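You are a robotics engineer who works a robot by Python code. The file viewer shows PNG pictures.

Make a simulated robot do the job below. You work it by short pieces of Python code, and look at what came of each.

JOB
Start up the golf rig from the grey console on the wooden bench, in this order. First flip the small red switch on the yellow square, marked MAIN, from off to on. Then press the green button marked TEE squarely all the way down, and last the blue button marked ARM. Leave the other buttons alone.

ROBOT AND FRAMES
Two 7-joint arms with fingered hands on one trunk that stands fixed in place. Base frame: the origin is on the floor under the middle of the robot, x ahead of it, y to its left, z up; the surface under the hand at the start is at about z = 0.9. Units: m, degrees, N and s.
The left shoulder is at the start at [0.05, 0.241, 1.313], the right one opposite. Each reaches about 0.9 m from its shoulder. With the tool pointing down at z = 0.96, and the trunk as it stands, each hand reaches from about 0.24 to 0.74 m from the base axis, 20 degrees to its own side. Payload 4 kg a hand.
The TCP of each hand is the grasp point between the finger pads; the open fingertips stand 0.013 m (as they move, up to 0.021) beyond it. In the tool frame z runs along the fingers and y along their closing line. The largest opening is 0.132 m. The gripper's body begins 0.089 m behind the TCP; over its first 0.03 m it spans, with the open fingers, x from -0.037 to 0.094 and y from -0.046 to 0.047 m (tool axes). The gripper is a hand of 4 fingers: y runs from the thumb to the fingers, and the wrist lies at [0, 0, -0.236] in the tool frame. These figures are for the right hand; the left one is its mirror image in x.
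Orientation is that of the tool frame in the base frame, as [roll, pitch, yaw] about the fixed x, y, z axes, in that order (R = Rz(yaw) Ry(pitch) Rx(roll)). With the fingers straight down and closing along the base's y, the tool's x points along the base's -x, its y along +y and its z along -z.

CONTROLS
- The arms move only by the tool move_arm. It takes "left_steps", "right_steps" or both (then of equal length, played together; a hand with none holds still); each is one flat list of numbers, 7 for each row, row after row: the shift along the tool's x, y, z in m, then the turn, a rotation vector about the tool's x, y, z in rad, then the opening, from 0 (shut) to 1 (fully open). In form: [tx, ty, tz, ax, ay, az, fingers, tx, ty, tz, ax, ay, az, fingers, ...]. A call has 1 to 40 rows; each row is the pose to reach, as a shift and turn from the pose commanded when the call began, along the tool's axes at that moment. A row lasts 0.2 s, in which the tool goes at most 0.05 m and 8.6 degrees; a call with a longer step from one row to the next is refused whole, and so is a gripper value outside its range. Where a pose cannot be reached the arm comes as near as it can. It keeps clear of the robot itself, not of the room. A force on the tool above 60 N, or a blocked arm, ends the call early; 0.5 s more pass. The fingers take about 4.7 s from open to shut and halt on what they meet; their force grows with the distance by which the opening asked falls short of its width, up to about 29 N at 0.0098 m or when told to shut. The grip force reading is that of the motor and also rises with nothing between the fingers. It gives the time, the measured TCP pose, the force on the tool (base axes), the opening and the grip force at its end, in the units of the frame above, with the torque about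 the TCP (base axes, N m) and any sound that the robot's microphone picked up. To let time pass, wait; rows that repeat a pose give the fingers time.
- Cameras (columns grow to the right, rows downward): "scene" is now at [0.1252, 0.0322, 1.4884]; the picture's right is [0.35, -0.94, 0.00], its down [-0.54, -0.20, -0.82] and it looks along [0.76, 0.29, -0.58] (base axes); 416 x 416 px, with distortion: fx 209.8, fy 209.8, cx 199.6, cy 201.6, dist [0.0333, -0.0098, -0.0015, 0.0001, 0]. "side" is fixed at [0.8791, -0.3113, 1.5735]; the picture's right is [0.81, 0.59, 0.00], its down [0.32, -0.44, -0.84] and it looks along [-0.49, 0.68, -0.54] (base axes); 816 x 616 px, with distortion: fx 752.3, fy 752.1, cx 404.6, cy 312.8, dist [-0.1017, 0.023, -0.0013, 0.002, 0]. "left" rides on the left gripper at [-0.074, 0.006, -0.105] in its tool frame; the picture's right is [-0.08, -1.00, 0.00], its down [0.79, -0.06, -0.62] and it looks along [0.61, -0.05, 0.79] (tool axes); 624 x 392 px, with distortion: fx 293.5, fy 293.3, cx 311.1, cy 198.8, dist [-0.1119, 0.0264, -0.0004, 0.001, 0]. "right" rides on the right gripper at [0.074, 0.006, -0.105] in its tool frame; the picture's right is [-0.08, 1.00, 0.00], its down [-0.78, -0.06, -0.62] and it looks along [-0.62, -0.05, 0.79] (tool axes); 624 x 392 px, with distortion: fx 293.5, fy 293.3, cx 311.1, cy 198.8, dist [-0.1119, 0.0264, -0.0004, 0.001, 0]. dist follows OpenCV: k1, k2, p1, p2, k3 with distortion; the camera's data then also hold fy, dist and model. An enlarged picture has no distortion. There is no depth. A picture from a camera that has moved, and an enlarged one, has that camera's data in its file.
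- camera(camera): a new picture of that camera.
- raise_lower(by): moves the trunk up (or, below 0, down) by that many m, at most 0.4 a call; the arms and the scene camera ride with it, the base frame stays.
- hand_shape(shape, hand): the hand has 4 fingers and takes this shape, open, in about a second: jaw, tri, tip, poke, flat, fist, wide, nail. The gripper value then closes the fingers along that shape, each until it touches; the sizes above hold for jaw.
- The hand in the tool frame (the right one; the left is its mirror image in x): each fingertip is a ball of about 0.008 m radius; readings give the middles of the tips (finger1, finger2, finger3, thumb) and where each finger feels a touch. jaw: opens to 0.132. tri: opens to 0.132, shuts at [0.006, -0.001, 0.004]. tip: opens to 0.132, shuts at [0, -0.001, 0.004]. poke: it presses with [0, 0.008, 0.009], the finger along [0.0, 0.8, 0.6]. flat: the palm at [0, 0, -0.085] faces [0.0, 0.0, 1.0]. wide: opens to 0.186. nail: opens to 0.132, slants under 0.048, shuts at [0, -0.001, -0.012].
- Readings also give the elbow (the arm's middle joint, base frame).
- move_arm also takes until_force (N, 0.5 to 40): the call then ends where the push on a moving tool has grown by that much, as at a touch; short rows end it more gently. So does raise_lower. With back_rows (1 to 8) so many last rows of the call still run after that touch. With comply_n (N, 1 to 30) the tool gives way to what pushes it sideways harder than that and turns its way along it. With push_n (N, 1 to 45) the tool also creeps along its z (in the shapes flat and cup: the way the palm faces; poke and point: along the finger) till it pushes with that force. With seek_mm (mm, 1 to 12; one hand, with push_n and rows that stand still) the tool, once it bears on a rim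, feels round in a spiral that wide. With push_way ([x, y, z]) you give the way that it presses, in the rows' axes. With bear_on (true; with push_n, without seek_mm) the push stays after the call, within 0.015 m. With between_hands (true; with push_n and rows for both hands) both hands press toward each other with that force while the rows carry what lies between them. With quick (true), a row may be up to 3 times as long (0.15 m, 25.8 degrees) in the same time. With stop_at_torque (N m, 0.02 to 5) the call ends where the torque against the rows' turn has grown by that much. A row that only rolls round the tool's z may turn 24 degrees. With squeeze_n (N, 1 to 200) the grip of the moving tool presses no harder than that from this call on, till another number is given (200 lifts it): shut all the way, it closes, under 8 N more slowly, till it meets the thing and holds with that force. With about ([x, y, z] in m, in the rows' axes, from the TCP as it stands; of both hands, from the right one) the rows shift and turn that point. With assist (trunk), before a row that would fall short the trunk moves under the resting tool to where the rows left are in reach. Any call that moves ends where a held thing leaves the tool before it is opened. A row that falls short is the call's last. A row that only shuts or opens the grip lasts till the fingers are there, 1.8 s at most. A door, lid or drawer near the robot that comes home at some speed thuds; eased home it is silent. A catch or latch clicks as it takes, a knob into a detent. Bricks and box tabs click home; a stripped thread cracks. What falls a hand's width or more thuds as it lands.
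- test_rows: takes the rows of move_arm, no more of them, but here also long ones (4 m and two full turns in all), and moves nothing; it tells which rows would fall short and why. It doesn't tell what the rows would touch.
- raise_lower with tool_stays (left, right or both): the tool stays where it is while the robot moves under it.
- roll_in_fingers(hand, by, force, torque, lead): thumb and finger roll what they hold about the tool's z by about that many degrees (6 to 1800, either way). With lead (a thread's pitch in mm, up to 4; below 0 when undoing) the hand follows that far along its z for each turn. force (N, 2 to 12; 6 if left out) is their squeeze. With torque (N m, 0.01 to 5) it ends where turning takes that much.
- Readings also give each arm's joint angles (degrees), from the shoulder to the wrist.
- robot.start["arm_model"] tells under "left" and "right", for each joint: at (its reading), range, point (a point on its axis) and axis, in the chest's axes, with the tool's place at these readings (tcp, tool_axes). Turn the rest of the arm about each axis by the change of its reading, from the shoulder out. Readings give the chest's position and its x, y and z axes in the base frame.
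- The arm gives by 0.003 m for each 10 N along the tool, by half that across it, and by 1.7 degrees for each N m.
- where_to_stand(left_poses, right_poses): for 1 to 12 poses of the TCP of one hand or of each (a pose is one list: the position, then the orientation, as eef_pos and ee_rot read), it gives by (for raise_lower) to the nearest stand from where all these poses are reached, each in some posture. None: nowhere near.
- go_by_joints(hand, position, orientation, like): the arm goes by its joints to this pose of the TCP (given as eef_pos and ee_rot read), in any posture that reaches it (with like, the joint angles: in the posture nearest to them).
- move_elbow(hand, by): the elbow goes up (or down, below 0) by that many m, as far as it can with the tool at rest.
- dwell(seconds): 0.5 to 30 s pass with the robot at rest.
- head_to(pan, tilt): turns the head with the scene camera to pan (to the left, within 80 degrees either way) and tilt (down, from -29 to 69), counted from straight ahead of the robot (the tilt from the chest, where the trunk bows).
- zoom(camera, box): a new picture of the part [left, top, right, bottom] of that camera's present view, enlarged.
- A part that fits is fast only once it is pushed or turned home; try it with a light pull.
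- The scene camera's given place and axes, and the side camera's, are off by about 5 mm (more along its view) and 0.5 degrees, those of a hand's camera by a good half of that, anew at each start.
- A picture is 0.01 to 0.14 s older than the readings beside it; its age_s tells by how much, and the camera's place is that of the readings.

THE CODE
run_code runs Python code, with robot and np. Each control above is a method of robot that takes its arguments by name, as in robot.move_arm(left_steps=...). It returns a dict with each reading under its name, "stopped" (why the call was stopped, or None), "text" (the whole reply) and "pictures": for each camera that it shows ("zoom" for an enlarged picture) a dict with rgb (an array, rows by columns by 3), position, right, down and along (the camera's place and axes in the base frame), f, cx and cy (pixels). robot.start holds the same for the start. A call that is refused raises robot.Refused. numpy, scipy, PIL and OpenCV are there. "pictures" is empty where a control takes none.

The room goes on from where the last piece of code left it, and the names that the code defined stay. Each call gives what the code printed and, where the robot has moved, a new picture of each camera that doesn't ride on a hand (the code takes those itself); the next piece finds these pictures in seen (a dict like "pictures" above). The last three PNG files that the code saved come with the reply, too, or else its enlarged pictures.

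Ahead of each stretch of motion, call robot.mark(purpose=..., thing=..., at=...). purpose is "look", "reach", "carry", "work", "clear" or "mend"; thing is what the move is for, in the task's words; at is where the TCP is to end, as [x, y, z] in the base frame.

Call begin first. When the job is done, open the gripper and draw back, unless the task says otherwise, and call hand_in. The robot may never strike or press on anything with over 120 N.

Request:
begin()

```text
The code runs in /workdir/runs/start0.
time_s: 0.0
left_eef_pos: [0.4153, 0.4832, 1.2784]
left_ee_rot: [180.0, -0.1, 180.0]
left_contact_force: [0.3, -0.4, -0.6]
left_moment: [0.03, 0.01, 0.0]
left_grip_width: 0.1316
left_grip_force: 0.1
left_shape: jaw
left_fingertips: [[-0.0235, 0.0743, 0.0047], [0.0001, 0.0742, 0.0049], [0.0229, 0.0742, 0.0055], [-0.0004, -0.0759, 0.0038]]
left_joint angles: [150.4, -5.0, -51.2, 97.3, 27.6, -69.0, 33.2]
left_elbow: [0.239, 0.2357, 1.6036]
right_eef_pos: [0.4587, -0.0291, 1.2996]
right_ee_rot: [179.9, 0.0, -180.0]
right_contact_force: [0.3, -0.6, 0.2]
right_moment: [-0.02, 0.05, 0.0]
right_grip_width: 0.132
right_grip_force: 0.1
right_shape: jaw
right_fingertips: [[0.0227, 0.0738, 0.005], [0.0001, 0.0739, 0.0049], [-0.0229, 0.0739, 0.0045], [-0.0003, -0.0752, 0.0043]]
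right_joint angles: [147.3, 7.6, 49.9, 89.4, -30.1, -75.2, -38.6]
right_elbow: [0.2508, -0.2591, 1.5945]
trunk travel left (down, up): [-0.324, 0.027]
chest position: [0.0289, -0.0013, 1.3135]
chest axes: [[1.0, 0.0004, -0.0005], [-0.0004, 1.0, 0.0], [0.0005, 0.0, 1.0]]
head pan, tilt: [20.7, 35.1]
at 0 s; pictures: scene, side
```

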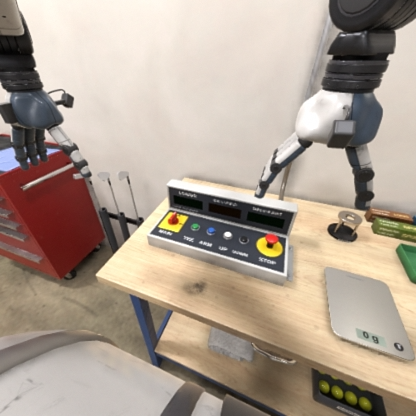

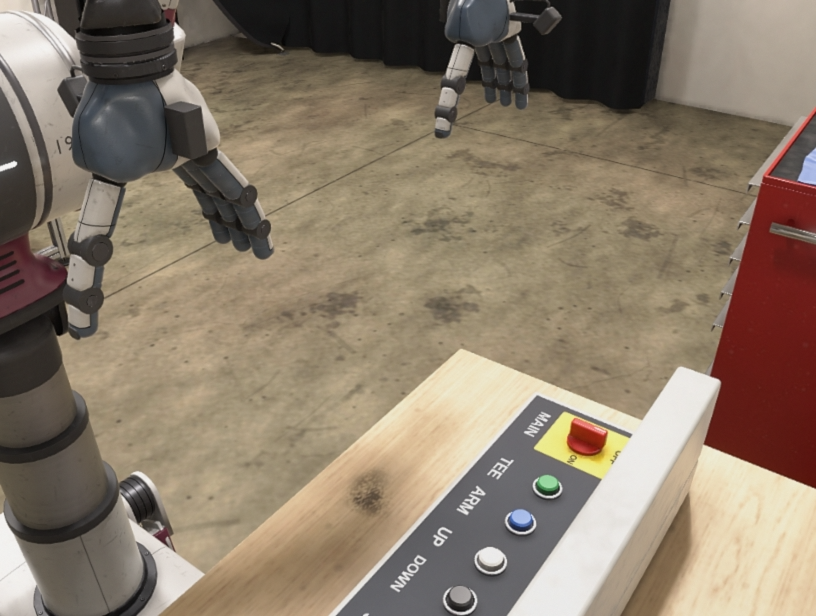

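```python
from PIL import Image
import json
print(robot.start.keys())
for k,v in robot.start['pictures'].items():
    print(k,{a:b for a,b in v.items() if a!='rgb'})
def save(p,n): Image.fromarray(p['rgb']).save(n)
z1=robot.zoom(camera='scene',box=[140,170,300,300])['pictures']['zoom']; save(z1,'z1.png')
z2=robot.zoom(camera='side',box=[510,380,650,520])['pictures']['zoom']; save(z2,'z2.png')
z3=robot.zoom(camera='scene',box=[150,190,220,260])['pictures']['zoom']; save(z3,'z3.png')
for z in (z1,z2,z3): print(z['rgb'].shape,{a:b for a,b in z.items() if a!='rgb'})
print(robot.start['arm_model'])
```

```text
dict_keys(['stopped', 'text', 'time_s', 'left_eef_pos', 'left_ee_rot', 'left_contact_force', 'left_moment', 'left_grip_width', 'left_grip_force', 'left_shape', 'left_fingertips', 'left_joint angles', 'left_elbow', 'right_eef_pos', 'right_ee_rot', 'right_contact_force', 'right_moment', 'right_grip_width', 'right_grip_force', 'right_shape', 'right_fingertips', 'right_joint angles', 'right_elbow', 'trunk travel left (down, up)', 'chest position', 'chest axes', 'head pan, tilt', 'pictures', 'arm_model'])
scene {'position': array([0.1252, 0.0322, 1.4884]), 'right': array([ 0.354 , -0.9353,  0.    ]), 'down': array([-0.5383, -0.2038, -0.8177]), 'along': array([ 0.7648,  0.2894, -0.5756]), 'f': 209.8, 'cx': 199.6, 'cy': 201.6, 'fy': 209.8, 'dist': array([ 0.0333, -0.0098, -0.0015,  0.0001,  0.    ]), 'model': 'radial', 'age_s': 0.048}
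right {'position': array([ 0.3859, -0.0225,  1.4043]), 'right': array([0.0778, 0.9969, 0.0013]), 'down': array([ 0.7857, -0.0621,  0.6155]), 'along': array([ 0.6137, -0.0468, -0.7882]), 'f': 293.5, 'cx': 311.1, 'cy': 198.8, 'fy': 293.3, 'dist': array([-0.1119,  0.0264, -0.0004,  0.001 ,  0.    ]), 'model': 'radial', 'age_s': 0.04}
left {'position': array([0.4899, 0.4899, 1.3832]), 'right': array([ 7.890e-02, -9.968e-01, -8.000e-04]), 'down': array([-0.7858, -0.0626,  0.6153]), 'along': array([-0.6134, -0.0478, -0.7883]), 'f': 293.5, 'cx': 311.1, 'cy': 198.8, 'fy': 293.3, 'dist': array([-0.1119,  0.0264, -0.0004,  0.001 ,  0.    ]), 'model': 'radial', 'age_s': 0.036}
side {'position': array([ 0.8791, -0.3113,  1.5735]), 'right': array([0.8083, 0.5887, 0.    ]), 'down': array([ 0.3197, -0.439 , -0.8397]), 'along': array([-0.4943,  0.6787, -0.5431]), 'f': 752.3, 'cx': 404.6, 'cy': 312.8, 'fy': 752.1, 'dist': array([-0.1017,  0.023 , -0.0013,  0.002 ,  0.    ]), 'model': 'radial', 'age_s': 0.026}
(416, 416, 3) {'position': array([0.1252, 0.0322, 1.4884]), 'right': array([ 0.354 , -0.9353,  0.    ]), 'down': array([-0.5383, -0.2038, -0.8177]), 'along': array([ 0.7648,  0.2894, -0.5756]), 'f': 548.9, 'cx': 155.3, 'cy': 121.1, 'age_s': 0.048}
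(612, 816, 3) {'position': array([ 0.8791, -0.3113,  1.5735]), 'right': array([0.8083, 0.5887, 0.    ]), 'down': array([ 0.3197, -0.439 , -0.8397]), 'along': array([-0.4943,  0.6787, -0.5431]), 'f': 3202.8, 'cx': -348.2, 'cy': -287.1, 'age_s': 0.026}
(416, 416, 3) {'position': array([0.1252, 0.0322, 1.4884]), 'right': array([ 0.354 , -0.9353,  0.    ]), 'down': array([-0.5383, -0.2038, -0.8177]), 'along': array([ 0.7648,  0.2894, -0.5756]), 'f': 1247.8, 'cx': 294.6, 'cy': 68.9, 'age_s': 0.048}
{'left': {'at': [150.44, -4.96, -51.2, 97.27, 27.57, -68.98, 33.21], 'range': [[-66.0, 170.0], [-23.0, 147.0], [-147.0, 147.0], [2.0, 144.0], [-164.0, 164.0], [-115.0, 115.0], [-172.0, 172.0]], 'point': [[0.02, 0.1702, 0.0], [0.02, 0.2412, 0.0], [0.0706, 0.2323, 0.0892], [0.2063, 0.2351, 0.2898], [0.2752, 0.3147, 0.2787], [0.3853, 0.483, 0.2015], [0.3854, 0.483, 0.1465]], 'axis': [[0.0, -1.0, 0.0], [-0.8699, 0.0, 0.4933], [-0.4915, 0.0865, -0.8666], [-0.6512, 0.6242, 0.4316], [-0.5114, -0.7811, 0.3581], [0.8368, -0.5476, 0.0006], [-0.0008, -0.0001, 1.0]], 'slides': [False, False, False, False, False, False, False], 'tcp': [0.3855, 0.483, -0.0348], 'tool_axes': [[-1.0, -0.0002, -0.0008], [-0.0002, 1.0, 0.0001], [0.0008, 0.0001, -1.0]]}, 'right': {'at': [147.28, 7.57, 49.87, 89.35, -30.11, -75.24, -38.56], 'range': [[-66.0, 170.0], [-23.0, 147.0], [-147.0, 147.0], [2.0, 144.0], [-164.0, 164.0], [-115.0, 115.0], [-172.0, 172.0]], 'point': [[0.02, -0.1702, 0.0], [0.02, -0.2412, 0.0], [0.0752, -0.2548, 0.0859], [0.222, -0.2634, 0.2782], [0.2992, -0.191, 0.2779], [0.4291, -0.028, 0.2232], [0.4291, -0.028, 0.1682]], 'axis': [[0.0, -1.0, 0.0], [0.8414, 0.0, -0.5405], [0.5358, -0.1318, 0.834], [-0.5974, 0.6389, 0.4847], [0.6028, 0.7564, -0.2541], [0.7821, -0.6231, 0.0005], [0.0008, 0.0002,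 -1.0]], 'slides': [False, False, False, False, False, False, False], 'tcp': [0.4293, -0.028, -0.0132], 'tool_axes': [[-1.0, -0.0003, -0.0008], [-0.0003, 1.0, 0.0002], [0.0008, 0.0002, -1.0]]}}
at 0 s; pictures: z1.png, z2.png, z3.png
```

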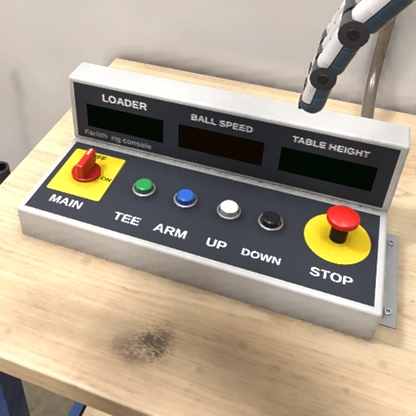

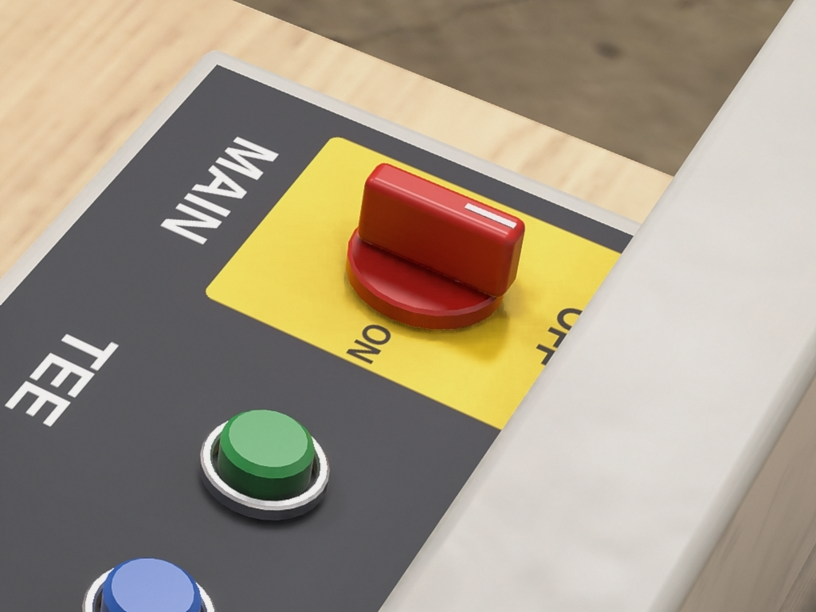

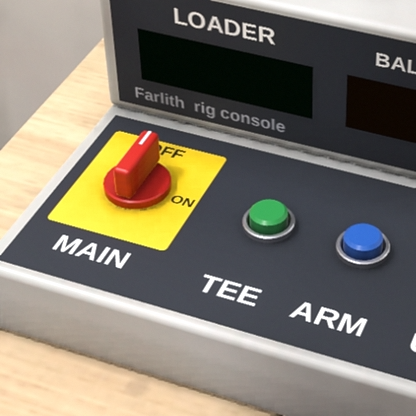

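```python
r=robot.camera(camera='right')['pictures']['right']; save(r,'r.png')
z4=robot.zoom(camera='side',box=[400,350,740,615])['pictures']['zoom']; save(z4,'z4.png')
print({a:b for a,b in z4.items() if a!='rgb'}, z4['rgb'].shape)
Image.fromarray(z3['rgb']).resize((1248,1248),Image.LANCZOS).save('z3b.png')
```

```text
{'position': array([ 0.8791, -0.3113,  1.5735]), 'right': array([0.8083, 0.5887, 0.    ]), 'down': array([ 0.3197, -0.439 , -0.8397]), 'along': array([-0.4943,  0.6787, -0.5431]), 'f': 1665.3, 'cx': 29.4, 'cy': -82.5, 'age_s': 0.026} (612, 816, 3)
at 0 s; pictures: r.png, z4.png, z3b.png
```

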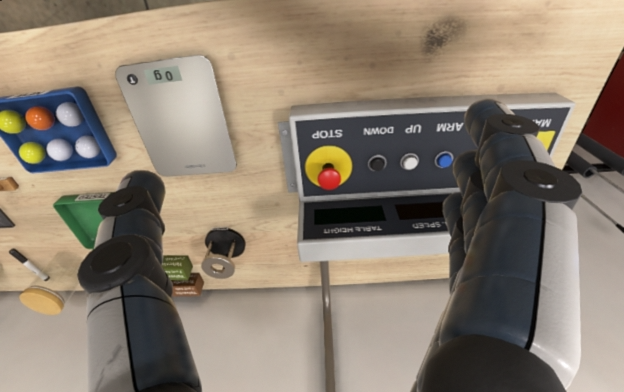

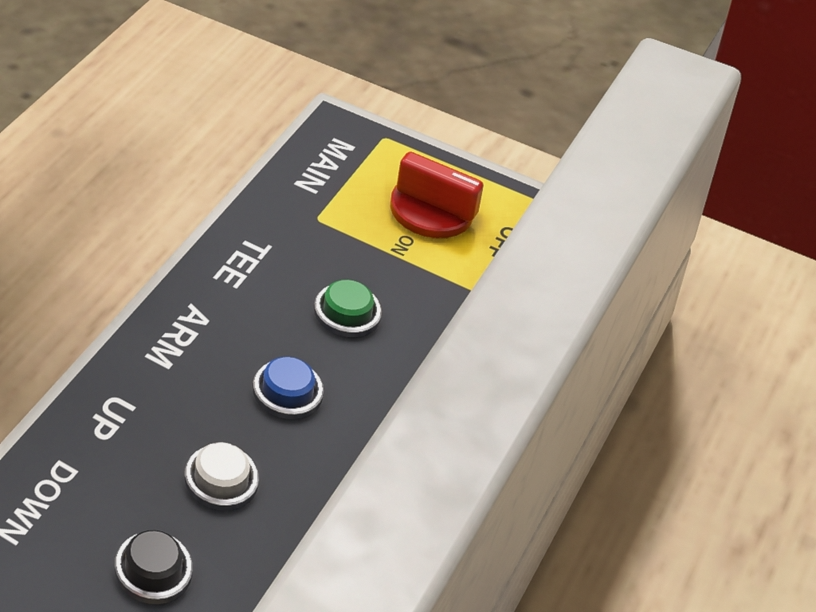

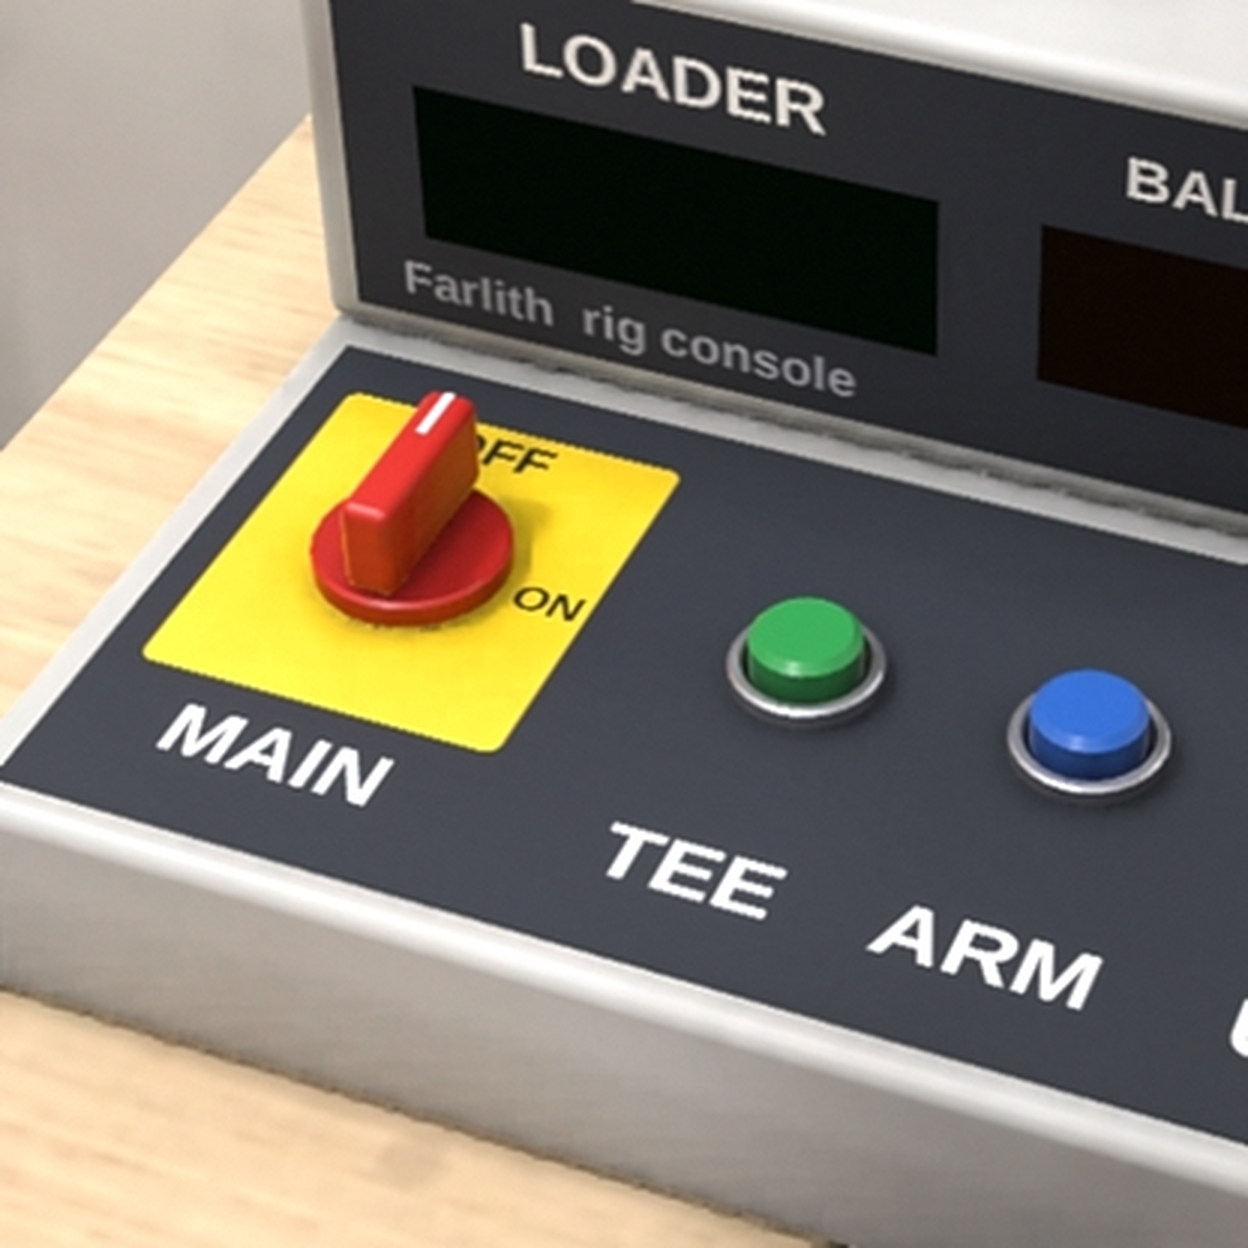

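```python
import cv2
def ray(p,uv):
    u,v=uv
    if 'dist' in p:
        K=np.array([[p['f'],0,p['cx']],[0,p.get('fy',p['f']),p['cy']],[0,0,1]])
        x,y=cv2.undistortPoints(np.array([[[u,v]]],float),K,np.array(p['dist']))[0,0]
    else:
        x,y=(u-p['cx'])/p['f'],(v-p['cy'])/p['f']
    d=x*np.array(p['right'])+y*np.array(p['down'])+np.array(p['along'])
    return np.array(p['position']),d/np.linalg.norm(d)
def tri(*obs):
    A=np.zeros((3,3));b=np.zeros(3);rs=[ray(p,uv) for p,uv in obs]
    for o,d in rs:
        M=np.eye(3)-np.outer(d,d);A+=M;b+=M@o
    X=np.linalg.solve(A,b)
    return X,[round(float(np.linalg.norm(np.cross(X-o,d))),4) for o,d in rs]
def onz(p,uv,z):
    o,d=ray(p,uv);return o+d*(z-o[2])/d[2]
def proj(p,X):
    q=np.array(X)-p['position'];c=np.array([q@p['right'],q@p['down'],q@p['along']])
    if 'dist' in p:
        K=np.array([[p['f'],0,p['cx']],[0,p.get('fy',p['f']),p['cy']],[0,0,1]])
        return cv2.projectPoints(c[None],np.zeros(3),np.zeros(3),K,np.array(p['dist']))[0][0,0]
    return np.array([p['cx']+p['f']*c[0]/c[2],p['cy']+p['f']*c[1]/c[2]])
np.set_printoptions(precision=4,suppress=True)
s=lambda u,v:((u+.5)/3-.5,(v+.5)/3-.5)
pts={'green':((z3,s(806,628)),(z2,(266,438))),
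'blue':((z3,s(1090,703)),(z4,(289,375))),
'yFL':((z3,s(140,657)),(z2,(334,134))),
'yFR':((z3,s(493,756)),(z2,(203,294))),
'mark':((z3,s(435,413)),(z2,(490,215))),
'white':((z1,(229,206)),(z4,(222,461))),
'black':((z1,(270,217)),(z4,(154,551))),
'panelFL':((z1,(24,205)),(z4,(323,100))),
'topFL':((z1,(69,76)),(z4,(643,40))),
'topBL':((z1,(80,63)),(z4,(741,70))),
}
for k,o in pts.items(): print(k,*tri(*o))
zr=robot.zoom(camera='right',box=[280,80,580,270])['pictures']['zoom']; save(zr,'zr.png')
print({a:b for a,b in zr.items() if a!='rgb'})
```

```text
green [0.6613 0.2527 0.9754] [0.0005, 0.0005]
blue [0.6618 0.1915 0.9742] [0.0005, 0.0005]
yFL [0.6173 0.3851 0.9627] [0.0008, 0.0008]
yFR [0.6176 0.3039 0.9615] [0.0008, 0.0008]
mark [0.679  0.3448 0.9931] [0.0007, 0.0007]
white [0.6612 0.1304 0.9733] [0.0013, 0.0013]
black [0.6612 0.075  0.9721] [0.001, 0.001]
panelFL [0.5744 0.3946 0.9624] [0.0005, 0.0005]
topFL [0.7367 0.3999 1.0755] [0.0003, 0.0003]
topBL [0.7825 0.4059 1.0732] [0.0006, 0.0006]
{'position': array([ 0.3859, -0.0225,  1.4043]), 'right': array([0.0778, 0.9969, 0.0013]), 'down': array([ 0.7857, -0.0621,  0.6155]), 'along': array([ 0.6137, -0.0468, -0.7882]), 'f': 544.3, 'cx': 66.2, 'cy': 243.1, 'age_s': 0.04}
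at 0 s; pictures: zr.png
```

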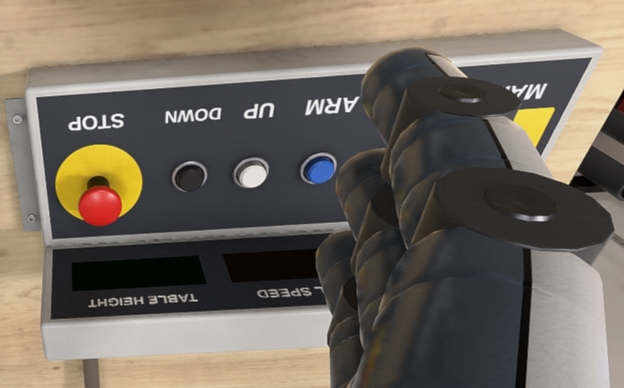

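```python
print('blue',*tri((z3,s(1090,703)),(z4,(289,375)),(zr,(320,170))))
print('blue',*tri((z4,(289,375)),(zr,(320,170))))
print('blue',*tri((z3,s(1090,703)),(zr,(320,170))))
print('white',*tri((z1,(229,206)),(z4,(222,461)),(zr,(252,175))))
print('black',*tri((z1,(270,217)),(z4,(154,551)),(zr,(189,179))))
print('stop',*tri((z1,(343,217)),(zr,(99,207))))
for n,uv in {'yBL':s(348,391),'yBR':s(683,472),'panelBL':s(347,346),'wallbase':s(345,315),'wallbase2':s(1240,535)}.items(): print(n,onz(z3,uv,0.962))
# handle top corners
for uv in [(368,181),(384,163),(525,219),(511,237)]: print('top',onz(z2,uv,0.993))
for uv in [s(340,508),s(385,518),s(428,392),s(474,400)]: print('top',onz(z3,uv,0.993))
for uv in [s(312,545),s(514,548),s(413,608)]: print('disc',onz(z3,uv,0.968))
for uv in [(349,255),(425,315),(505,290)]: print('disc',onz(z2,uv,0.968))
for uv in [(222,440),(313,440),(202,460),(329,470)]: print('btn',onz(z2,uv,0.975))
print(tri((z3,s(385,518)),(z2,(368,181))),tri((z3,s(392,592)),(z2,(359,236))))
z5=robot.zoom(camera='side',box=[530,395,660,485])['pictures']['zoom']; save(z5,'z5.png')
l=robot.camera(camera='left')['pictures']['left']; save(l,'l.png')
z6=robot.zoom(camera='side',box=[380,0,620,180])['pictures']['zoom']; save(z6,'z6.png')
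```

```text
blue [0.6603 0.1914 0.9723] [0.0021, 0.0021, 0.0037]
blue [0.6598 0.1934 0.969 ] [0.0024, 0.0024]
blue [0.6519 0.1868 0.9814] [0.0021, 0.0021]
white [0.66   0.1301 0.972 ] [0.0013, 0.0027, 0.003]
black [0.6602 0.0739 0.971 ] [0.001, 0.0028, 0.0037]
stop [ 0.6613 -0.0133  1.0016] [0.0008, 0.0008]
yBL [0.7132 0.3858 0.962 ]
yBR [0.7134 0.3027 0.962 ]
panelBL [0.7283 0.3939 0.962 ]
wallbase [0.7388 0.3999 0.962 ]
wallbase2 [0.7364 0.1809 0.962 ]
top [0.6465 0.3393 0.993 ]
top [0.6468 0.3487 0.993 ]
top [0.6872 0.35   0.993 ]
top [0.687  0.3411 0.993 ]
top [0.6429 0.3483 0.993 ]
top [0.6433 0.3382 0.993 ]
top [0.6843 0.3487 0.993 ]
top [0.6853 0.3383 0.993 ]
disc [0.6559 0.3641 0.968 ]
disc [0.6703 0.3233 0.968 ]
disc [0.6453 0.3348 0.968 ]
disc [0.6456 0.336  0.968 ]
disc [0.6726 0.3265 0.968 ]
disc [0.6861 0.3483 0.968 ]
btn [0.6525 0.2465 0.975 ]
btn [0.6712 0.2602 0.975 ]
btn [0.6516 0.2374 0.975 ]
btn [0.6791 0.2531 0.975 ]
(array([0.6458, 0.3401, 0.9913]), [0.0007, 0.0007]) (array([0.6457, 0.3401, 0.9712]), [0.0008, 0.0008])
at 0 s; pictures: z5.png, l.png, z6.png
```

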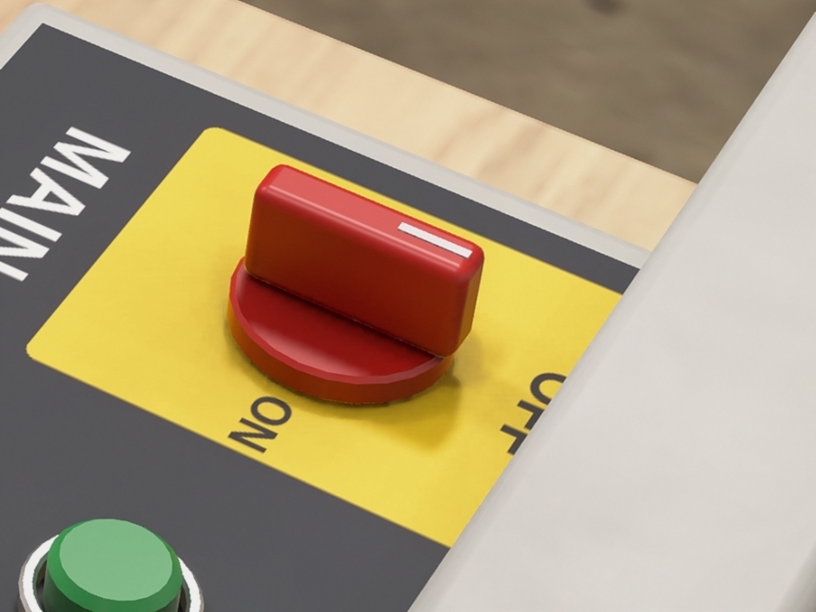

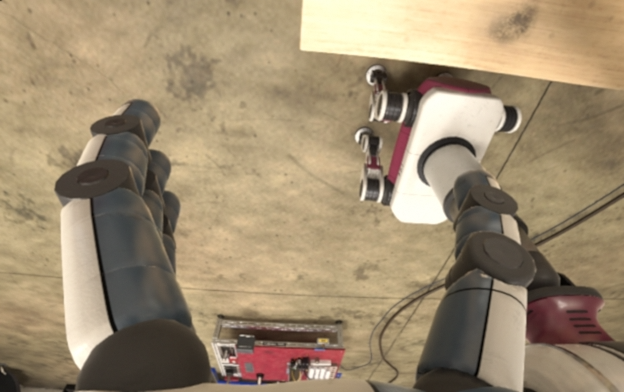

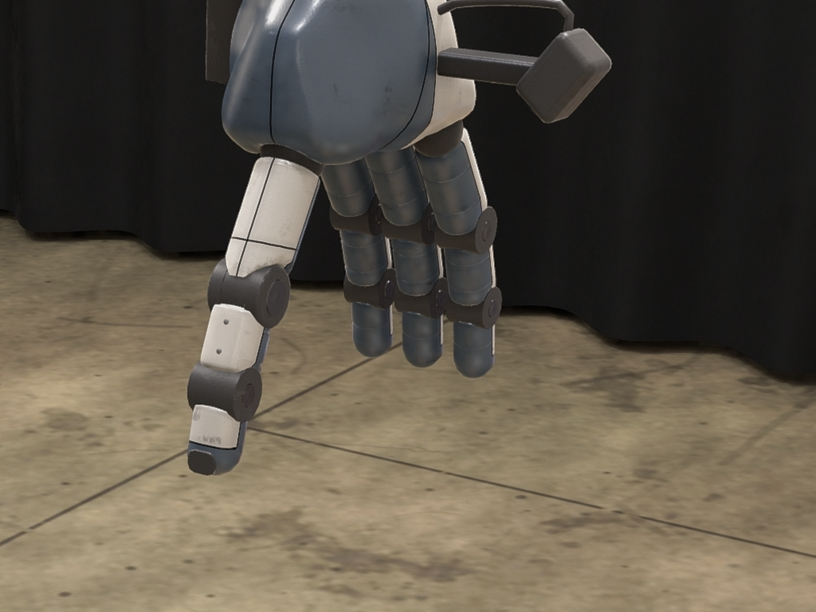

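```python
from scipy.spatial.transform import Rotation as Rot, Slerp
def RR(e): return Rot.from_euler('xyz',e,degrees=True)
def Rz(a): return Rot.from_euler('z',a,degrees=True)
def Ry(a): return Rot.from_euler('y',a,degrees=True)
def Rx(a): return Rot.from_euler('x',a,degrees=True)
R0=RR([180,0,180])
cur={'p':np.array(robot.start['left_eef_pos']),'R':RR(robot.start['left_ee_rot'])}
def rows(poses):
    out=[]
    for p,R,g in poses:
        out+=list(cur['R'].inv().apply(np.array(p)-cur['p']))+list((cur['R'].inv()*R).as_rotvec())+[g]
    return [float(x) for x in out]
def show(r):
    for k in ['stopped','time_s']+[k for k in r if k.startswith('left_')]+[k for k in r if 'sound' in k]: print(k,r[k])
def go(poses,**kw):
    r=robot.move_arm(left_steps=rows(poses),**kw)
    if r['stopped'] is None: cur['p'],cur['R']=np.array(poses[-1][0]),poses[-1][1]
    else: cur['p'],cur['R']=np.array(r['left_eef_pos']),RR(r['left_ee_rot'])
    return r
def bez(ctrl,R1,g,n,Ra=None):
    from math import comb
    Ra=cur['R'] if Ra is None else Ra
    sl=Slerp([0,1],Rot.concatenate([Ra,R1]));m=len(ctrl)-1;o=[]
    for i in range(1,n+1):
        t=i/n;t=t*t*(3-2*t)
        o.append((sum(comb(m,k)*t**k*(1-t)**(m-k)*np.array(ctrl[k]) for k in range(m+1)),sl(t),g))
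    return o
Rg=Ry(-10)*R0
print(Rg.as_matrix())
C=np.array([0.665,0.344,0.985])
G=C+[-0.004,0,0]
pre=G-0.065*Rg.apply([0,0,1])
app=bez([cur['p'],[0.60,0.36,1.20],pre],Rg,0.35,16)
print(robot.test_rows(left_steps=rows(app))['text'])
seq=[(pre,Rg,.35),(G,Rg,.35)]+[(C+Rz(-a).apply(G-C),Rz(-a)*Rg,.35) for a in (30,60,95)]
print(robot.test_rows(left_steps=rows(seq))['text'])
```

```text
[[-0.9848  0.      0.1736]
 [ 0.      1.      0.    ]
 [-0.1736  0.     -0.9848]]
every row is in reach
left fingertips at the last pose, as now bent (base frame): [[0.674, 0.418, 1.048], [0.651, 0.418, 1.044], [0.629, 0.418, 1.04], [0.651, 0.268, 1.045]]
every row is in reach
left fingertips at the last pose, as now bent (base frame): [[0.738, 0.318, 0.985], [0.74, 0.341, 0.981], [0.742, 0.363, 0.977], [0.591, 0.354, 0.981]]
at 0 s; pictures: scene, side
```

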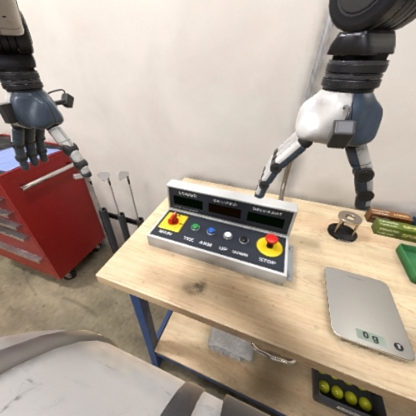

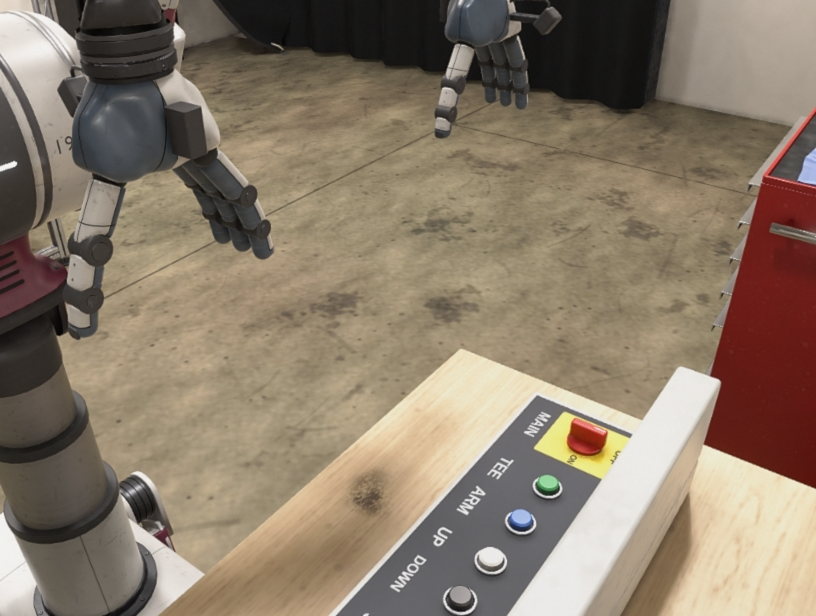

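```python
robot.mark(purpose='reach',thing='red MAIN switch',at=[float(x) for x in G])
r=go(app); show(r)
l1=robot.camera(camera='left')['pictures']['left']; save(l1,'l1.png')
lz1=robot.zoom(camera='left',box=[230,60,550,260])['pictures']['zoom']; save(lz1,'lz1.png')
sz=robot.zoom(camera='scene',box=[110,120,240,250])['pictures']['zoom']; save(sz,'sz.png')
for n,X in {'handle':[0.665,0.344,0.992],'green':[0.6613,0.2527,0.9754],'blue':[0.6618,0.1915,0.9742]}.items(): print(n,proj(l1,X),proj(lz1,X))
```

```text
stopped None
time_s 3.8
left_eef_pos [0.6496, 0.343, 1.0499]
left_ee_rot [-180.0, 9.8, -180.0]
left_contact_force [0.8, 0.0, 0.3]
left_moment [-0.03, -0.03, 0.02]
left_grip_width 0.0459
left_grip_force 0.1
left_shape jaw
left_fingertips [[-0.0231, 0.0308, 0.0052], [0.0004, 0.0306, 0.0055], [0.0231, 0.0311, 0.0046], [0.0005, -0.0333, 0.0037]]
left_joint angles [116.1, -8.0, -31.7, 72.1, 46.5, -47.8, 52.4]
left_elbow [0.3655, 0.208, 1.4417]
handle [313.2997 119.5563] [158.0105 128.2372]
green [446.3681 131.1328] [401.8929 146.543 ]
blue [524.9077 138.5047] [558.7249 156.4575]
at 4 s; pictures: scene, side, l1.png, lz1.png, sz.png
```

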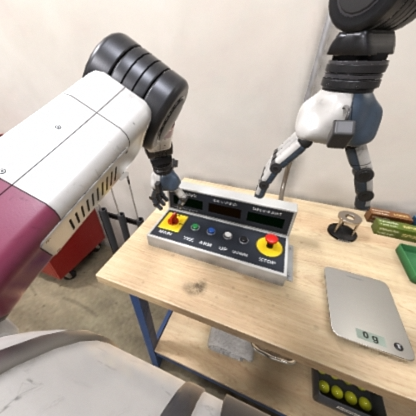

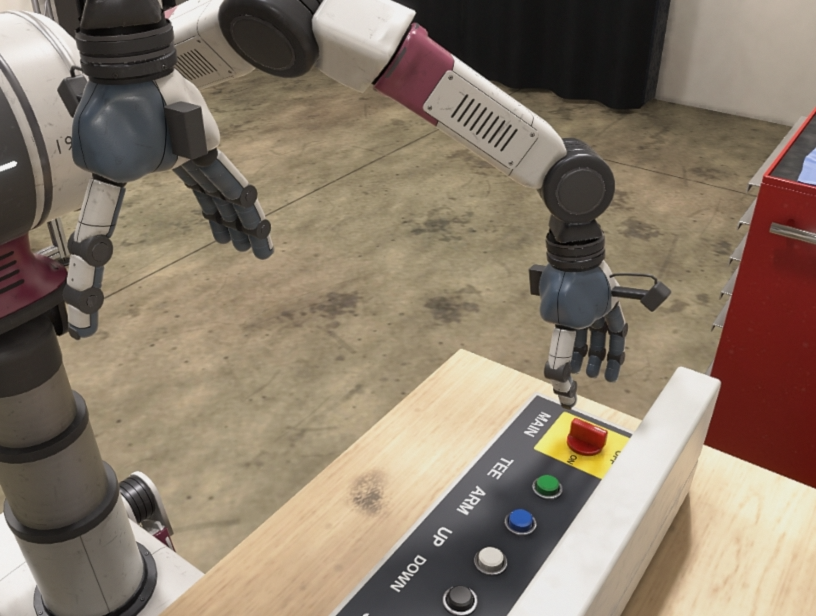

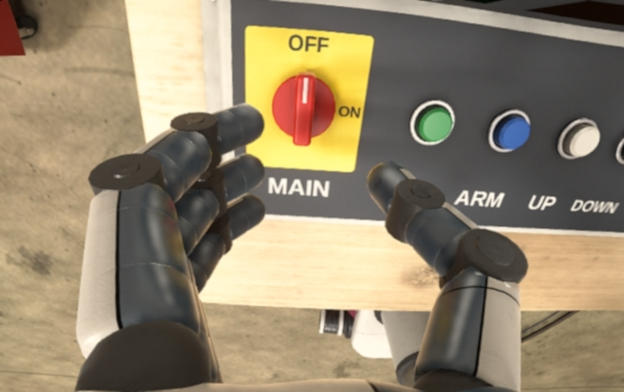

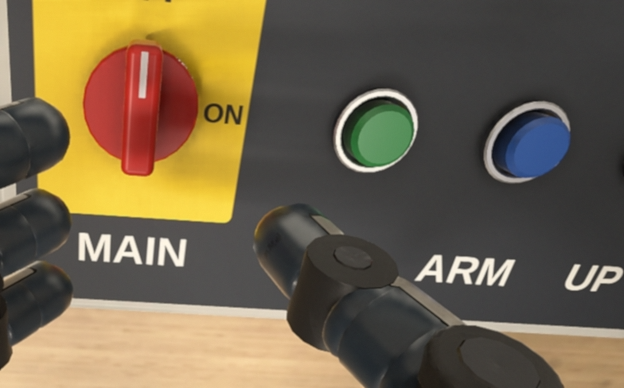

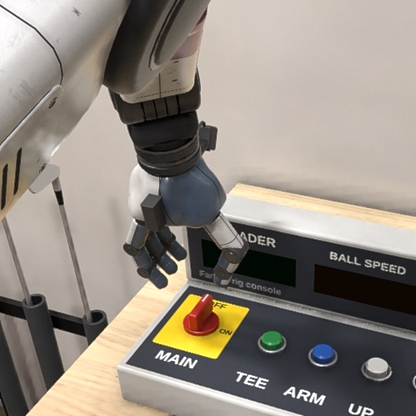

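```python
P=np.array(r['left_eef_pos']);Rm=RR(r['left_ee_rot'])
tips=P+Rm.apply(np.array(r['left_fingertips']))
print(tips)
sd=robot.zoom(camera='side',box=[500,260,740,440])['pictures']['zoom']
sc=robot.zoom(camera='scene',box=[140,165,210,235])['pictures']['zoom']
def overlay(p,Xs,name,rad=0.008,k=2):
    im=cv2.resize(p['rgb'],None,fx=k,fy=k,interpolation=cv2.INTER_CUBIC).copy()
    for X in Xs:
        uv=(proj(p,X)+.5)*k-.5;d=(np.array(X)-p['position'])@p['along']
        cv2.circle(im,tuple(int(round(x)) for x in uv),int(round(k*p['f']*rad/d)),(0,255,0),1)
        cv2.circle(im,tuple(int(round(x)) for x in uv),1,(255,0,255),-1)
    Image.fromarray(im).save(name)
overlay(l1,tips,'a.png');overlay(sd,tips,'b.png',k=1.5);overlay(sc,tips,'c.png',k=2.5)
```

```text
[[0.6732 0.3738 1.0487]
 [0.6501 0.3736 1.0444]
 [0.6276 0.3741 1.0414]
 [0.6497 0.3097 1.0462]]
at 4 s; pictures: a.png, b.png, c.png
```

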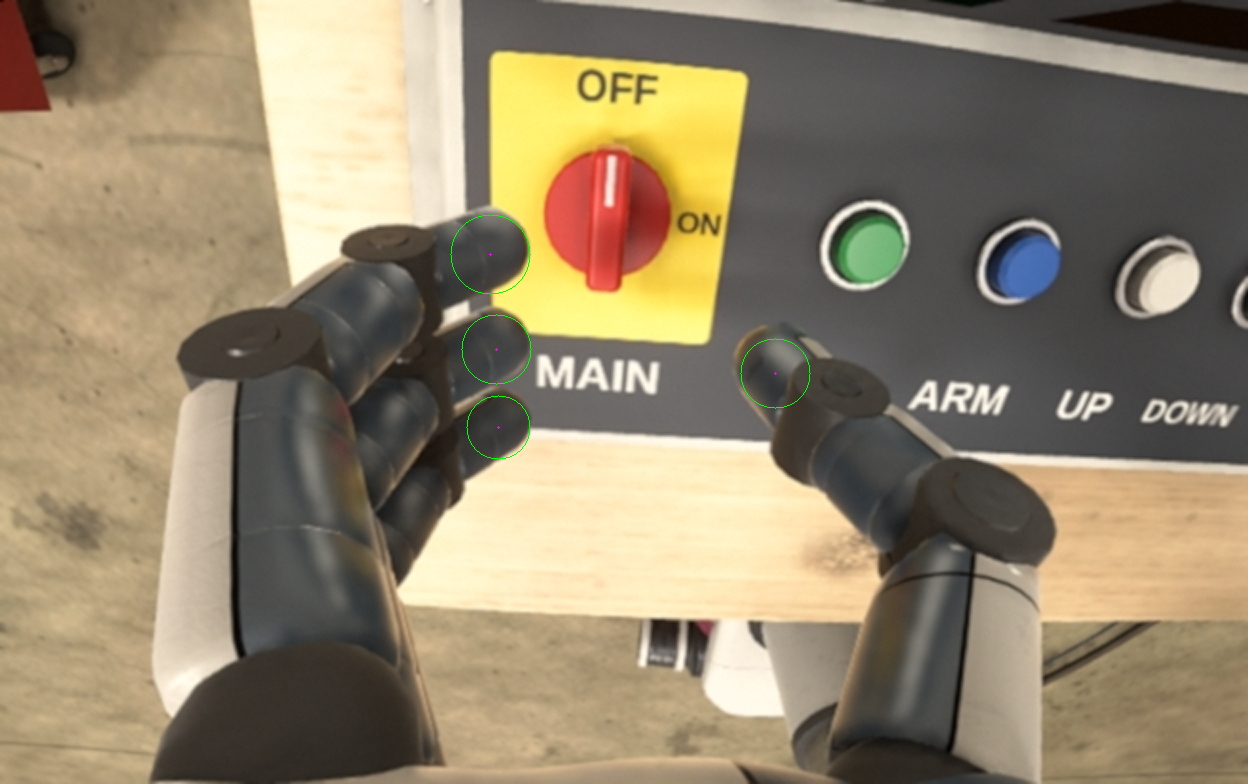

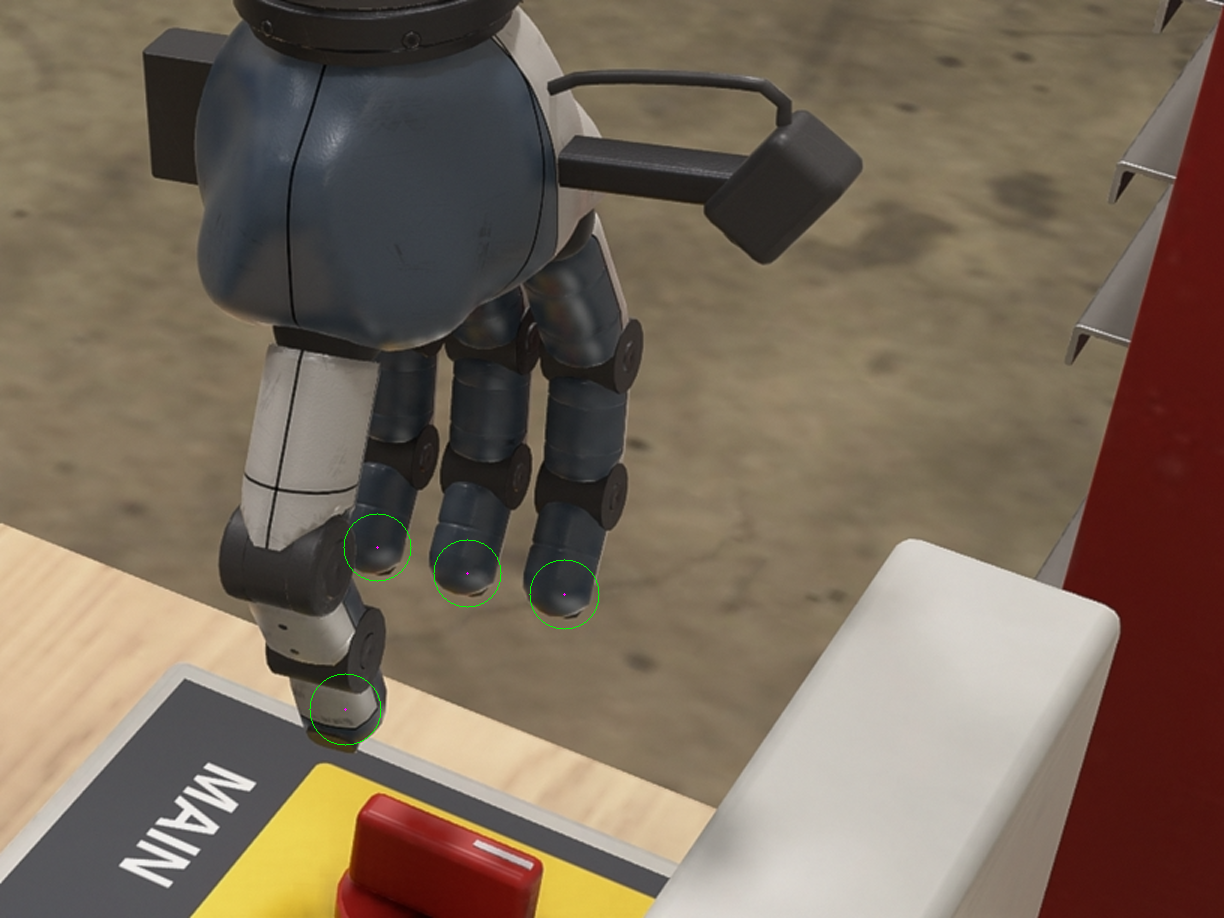

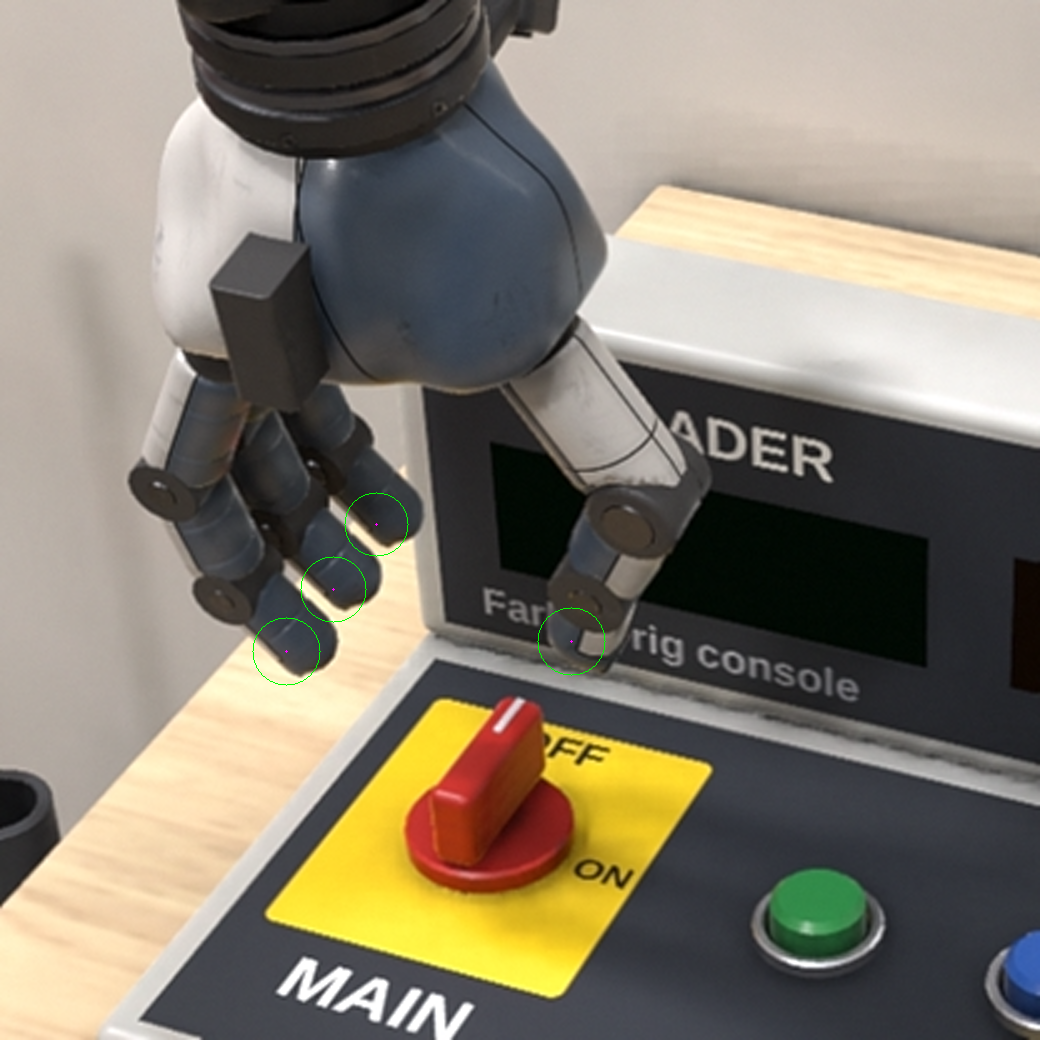

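```python
def corr(p,X,duv):
    d=(X-p['position'])@p['along']
    return -(duv[0]*p['right']+duv[1]*p['down'])*d/p['f']
cS=corr(sd,tips[1],(-2.5,-8));cC=corr(sc,tips[1],(6.7,-4.8));cL=corr(l1,tips[1],(-0.7,-2.5))
print(cS,cC,cL)
def fx(p,c): q=dict(p);q['position']=p['position']+c;return q
Z2,Z4,SD=[fx(p,cS) for p in (z2,z4,sd)];Z1,Z3,SC=[fx(p,cC) for p in (z1,z3,sc)];L1,LZ1=fx(l1,cL),fx(lz1,cL)
h=lambda u,v,k:((u+.5)/k-.5,(v+.5)/k-.5)
pts={'green':((Z3,s(806,628)),(Z2,(266,438)),(LZ1,(384,136))),
'blue':((Z3,s(1090,703)),(Z4,(289,375)),(LZ1,(539,147))),
'yFL':((Z3,s(140,657)),(Z2,(334,134))),
'yFR':((Z3,s(493,756)),(Z2,(203,294)),(LZ1,(231,223))),
'yBR':((Z3,s(683,472)),(L1,h(749,71,2))),
'yBL':((Z3,s(348,391)),(L1,h(490,51,2))),
'mark':((Z3,s(435,413)),(Z2,(490,215)),(LZ1,(143,74))),
'topFL':((Z1,(69,76)),(Z4,(643,40))),
}
for k,o in pts.items():
    print(k,*tri(*o), tri(*o[:2])[0])
for uv in [(83,103),(198,106),(141,104)]: print('disc',onz(LZ1,uv,0.968))
for uv in [(129,44),(161,45),(121,173),(152,175)]: print('top',onz(LZ1,uv,0.988))
for uv in [(700,2),(1000,30),(1200,62)]: print('wall',onz(L1,h(*uv,2),0.96))
# knuckles in the tool frame: on the plane of the near finger's side
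def ontool(p,uv,x):
    o,d=ray(p,uv);o=Rm.inv().apply(o-P);d=Rm.inv().apply(d);return o+d*(x-o[0])/d[0]
print('PIP',Rm.inv().apply(tri((L1,h(250,343,2)),(SD,h(631,357,1.5)))[0]-P),'DIP',Rm.inv().apply(tri((L1,h(388,243,2)),(SD,h(616,497,1.5)))[0]-P))
print('PIP edge',ontool(L1,h(179,355,2),-0.033))
print('thumb',Rm.inv().apply(tri((L1,h(988,510,2)),(SD,h(340,565,1.5)))[0]-P))
print('cam low',ontool(SD,h(765,263,1.5),-0.006),ontool(SD,h(862,165,1.5),0.018),ontool(SD,h(706,210,1.5),-0.006))
```

```text
[ 0.0016 -0.0007 -0.0023] [-0.003   0.0032 -0.0024] [-0.001  -0.0004  0.0005]
green [0.6618 0.2568 0.969 ] [0.0003, 0.0005, 0.0003] [0.6616 0.2567 0.9692]
blue [0.6622 0.195  0.968 ] [0.0004, 0.0004, 0.0002] [0.6621 0.1951 0.9679]
yFL [0.6172 0.39   0.9565] [0.0001, 0.0001] [0.6172 0.39   0.9565]
yFR [0.6173 0.3075 0.9559] [0.0005, 0.0005, 0.0006] [0.6175 0.3082 0.9553]
yBR [0.7141 0.3075 0.9564] [0.0001, 0.0001] [0.7141 0.3075 0.9564]
yBL [0.7136 0.3909 0.9566] [0.0001, 0.0001] [0.7136 0.3909 0.9566]
mark [0.6795 0.3496 0.9868] [0.0, 0.0003, 0.0003] [0.6793 0.3495 0.987 ]
topFL [0.7373 0.405  1.07  ] [0.001, 0.001] [0.7373 0.405  1.07  ]
disc [0.6655 0.371  0.968 ]
disc [0.6676 0.3286 0.968 ]
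disc [0.6667 0.3497 0.968 ]
top [0.6885 0.3547 0.988 ]
top [0.689  0.3446 0.988 ]
top [0.6464 0.3552 0.988 ]
top [0.6465 0.3442 0.988 ]
wall [0.732  0.3262 0.96  ]
wall [0.7357 0.2288 0.96  ]
wall [0.7358 0.1546 0.96  ]
PIP [-0.0309  0.0528 -0.044 ] DIP [-0.0306  0.045  -0.0112]
PIP edge [-0.033   0.0576 -0.0511]
thumb [-0.0112 -0.0552 -0.0471]
cam low [-0.006   0.2061  0.0132] [0.018  0.3529 0.0574] [-0.006   0.164  -0.0228]
at 4 s; pictures: none, as the robot has not moved
```

```python
C=np.array([0.6657,0.3493,0.982]);G=np.array([0.661,0.3503,0.982])
dn=bez([cur['p'],[0.653,0.3503,1.02],G],Rg,0.25,7)
r=go(dn); print(r['stopped'],r['left_eef_pos'],r['left_contact_force'])
if r['stopped'] is None and np.linalg.norm(r['left_contact_force'])<3:
    r=go([(G,Rg,0.0)]*2,squeeze_n=16); print(r['text'])
l2=robot.camera(camera='left')['pictures']['left']; save(l2,'l2.png')
save(robot.zoom(camera='side',box=[500,310,740,490])['pictures']['zoom'],'b.png')
save(robot.zoom(camera='scene',box=[140,175,210,245])['pictures']['zoom'],'c.png')
```

```text
None [0.6609, 0.3503, 0.9819] [-0.1, 0.3, -1.1]
time_s: 7.6
left_eef_pos: [0.6604, 0.3503, 0.9819]
left_ee_rot: [179.9, 10.2, 180.0]
left_contact_force: [-0.7, -0.6, -0.9]
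left_mean force: [-0.11, 0.1, 0.12]
left_moment: [0.01, 0.0, 0.02]
left_grip_width: 0.009
left_grip_force: 11.0
left_shape: jaw
left_fingertips: [[-0.0228, 0.0122, 0.0056], [0.0002, 0.0117, 0.0054], [0.0226, 0.0097, 0.0053], [0.0, -0.0133, 0.0033]]
left_touch: [[-0.0235, 0.0061, 0.0062], [-0.0002, 0.0059, 0.0046], [0.0182, 0.0062, 0.0058], [0.0, -0.0054, 0.003]]
left_joint angles: [107.1, -5.6, -31.3, 65.4, 48.7, -44.1, 52.2]
left_elbow: [0.385, 0.2208, 1.3903]
right_eef_pos: [0.4587, -0.029, 1.2996]
right_ee_rot: [179.9, 0.0, -180.0]
right_contact_force: [0.2, -0.7, -0.2]
right_mean force: [0.01, 0.0, -0.1]
right_moment: [0.01, -0.03, 0.05]
right_grip_width: 0.132
right_grip_force: 0.0
right_shape: jaw
right_fingertips: [[0.0227, 0.0738, 0.005], [0.0001, 0.0739, 0.0049], [-0.0229, 0.0739, 0.0045], [-0.0003, -0.0752, 0.0043]]
right_joint angles: [147.3, 7.5, 49.9, 89.3, -30.1, -75.3, -38.6]
right_elbow: [0.2508, -0.2591, 1.5945]
left joints allow a turn about the tool's z of: [280.0, -120.0]
trunk travel left (down, up): [-0.324, 0.027]
chest position: [0.0289, -0.0012, 1.3134]
chest axes: [[1.0, 0.0, -0.0005], [0.0, 1.0, -0.0001], [0.0005, 0.0001, 1.0]]
head pan, tilt: [20.7, 35.1]
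at 8 s; pictures: scene, side, l2.png, b.png, c.png
```

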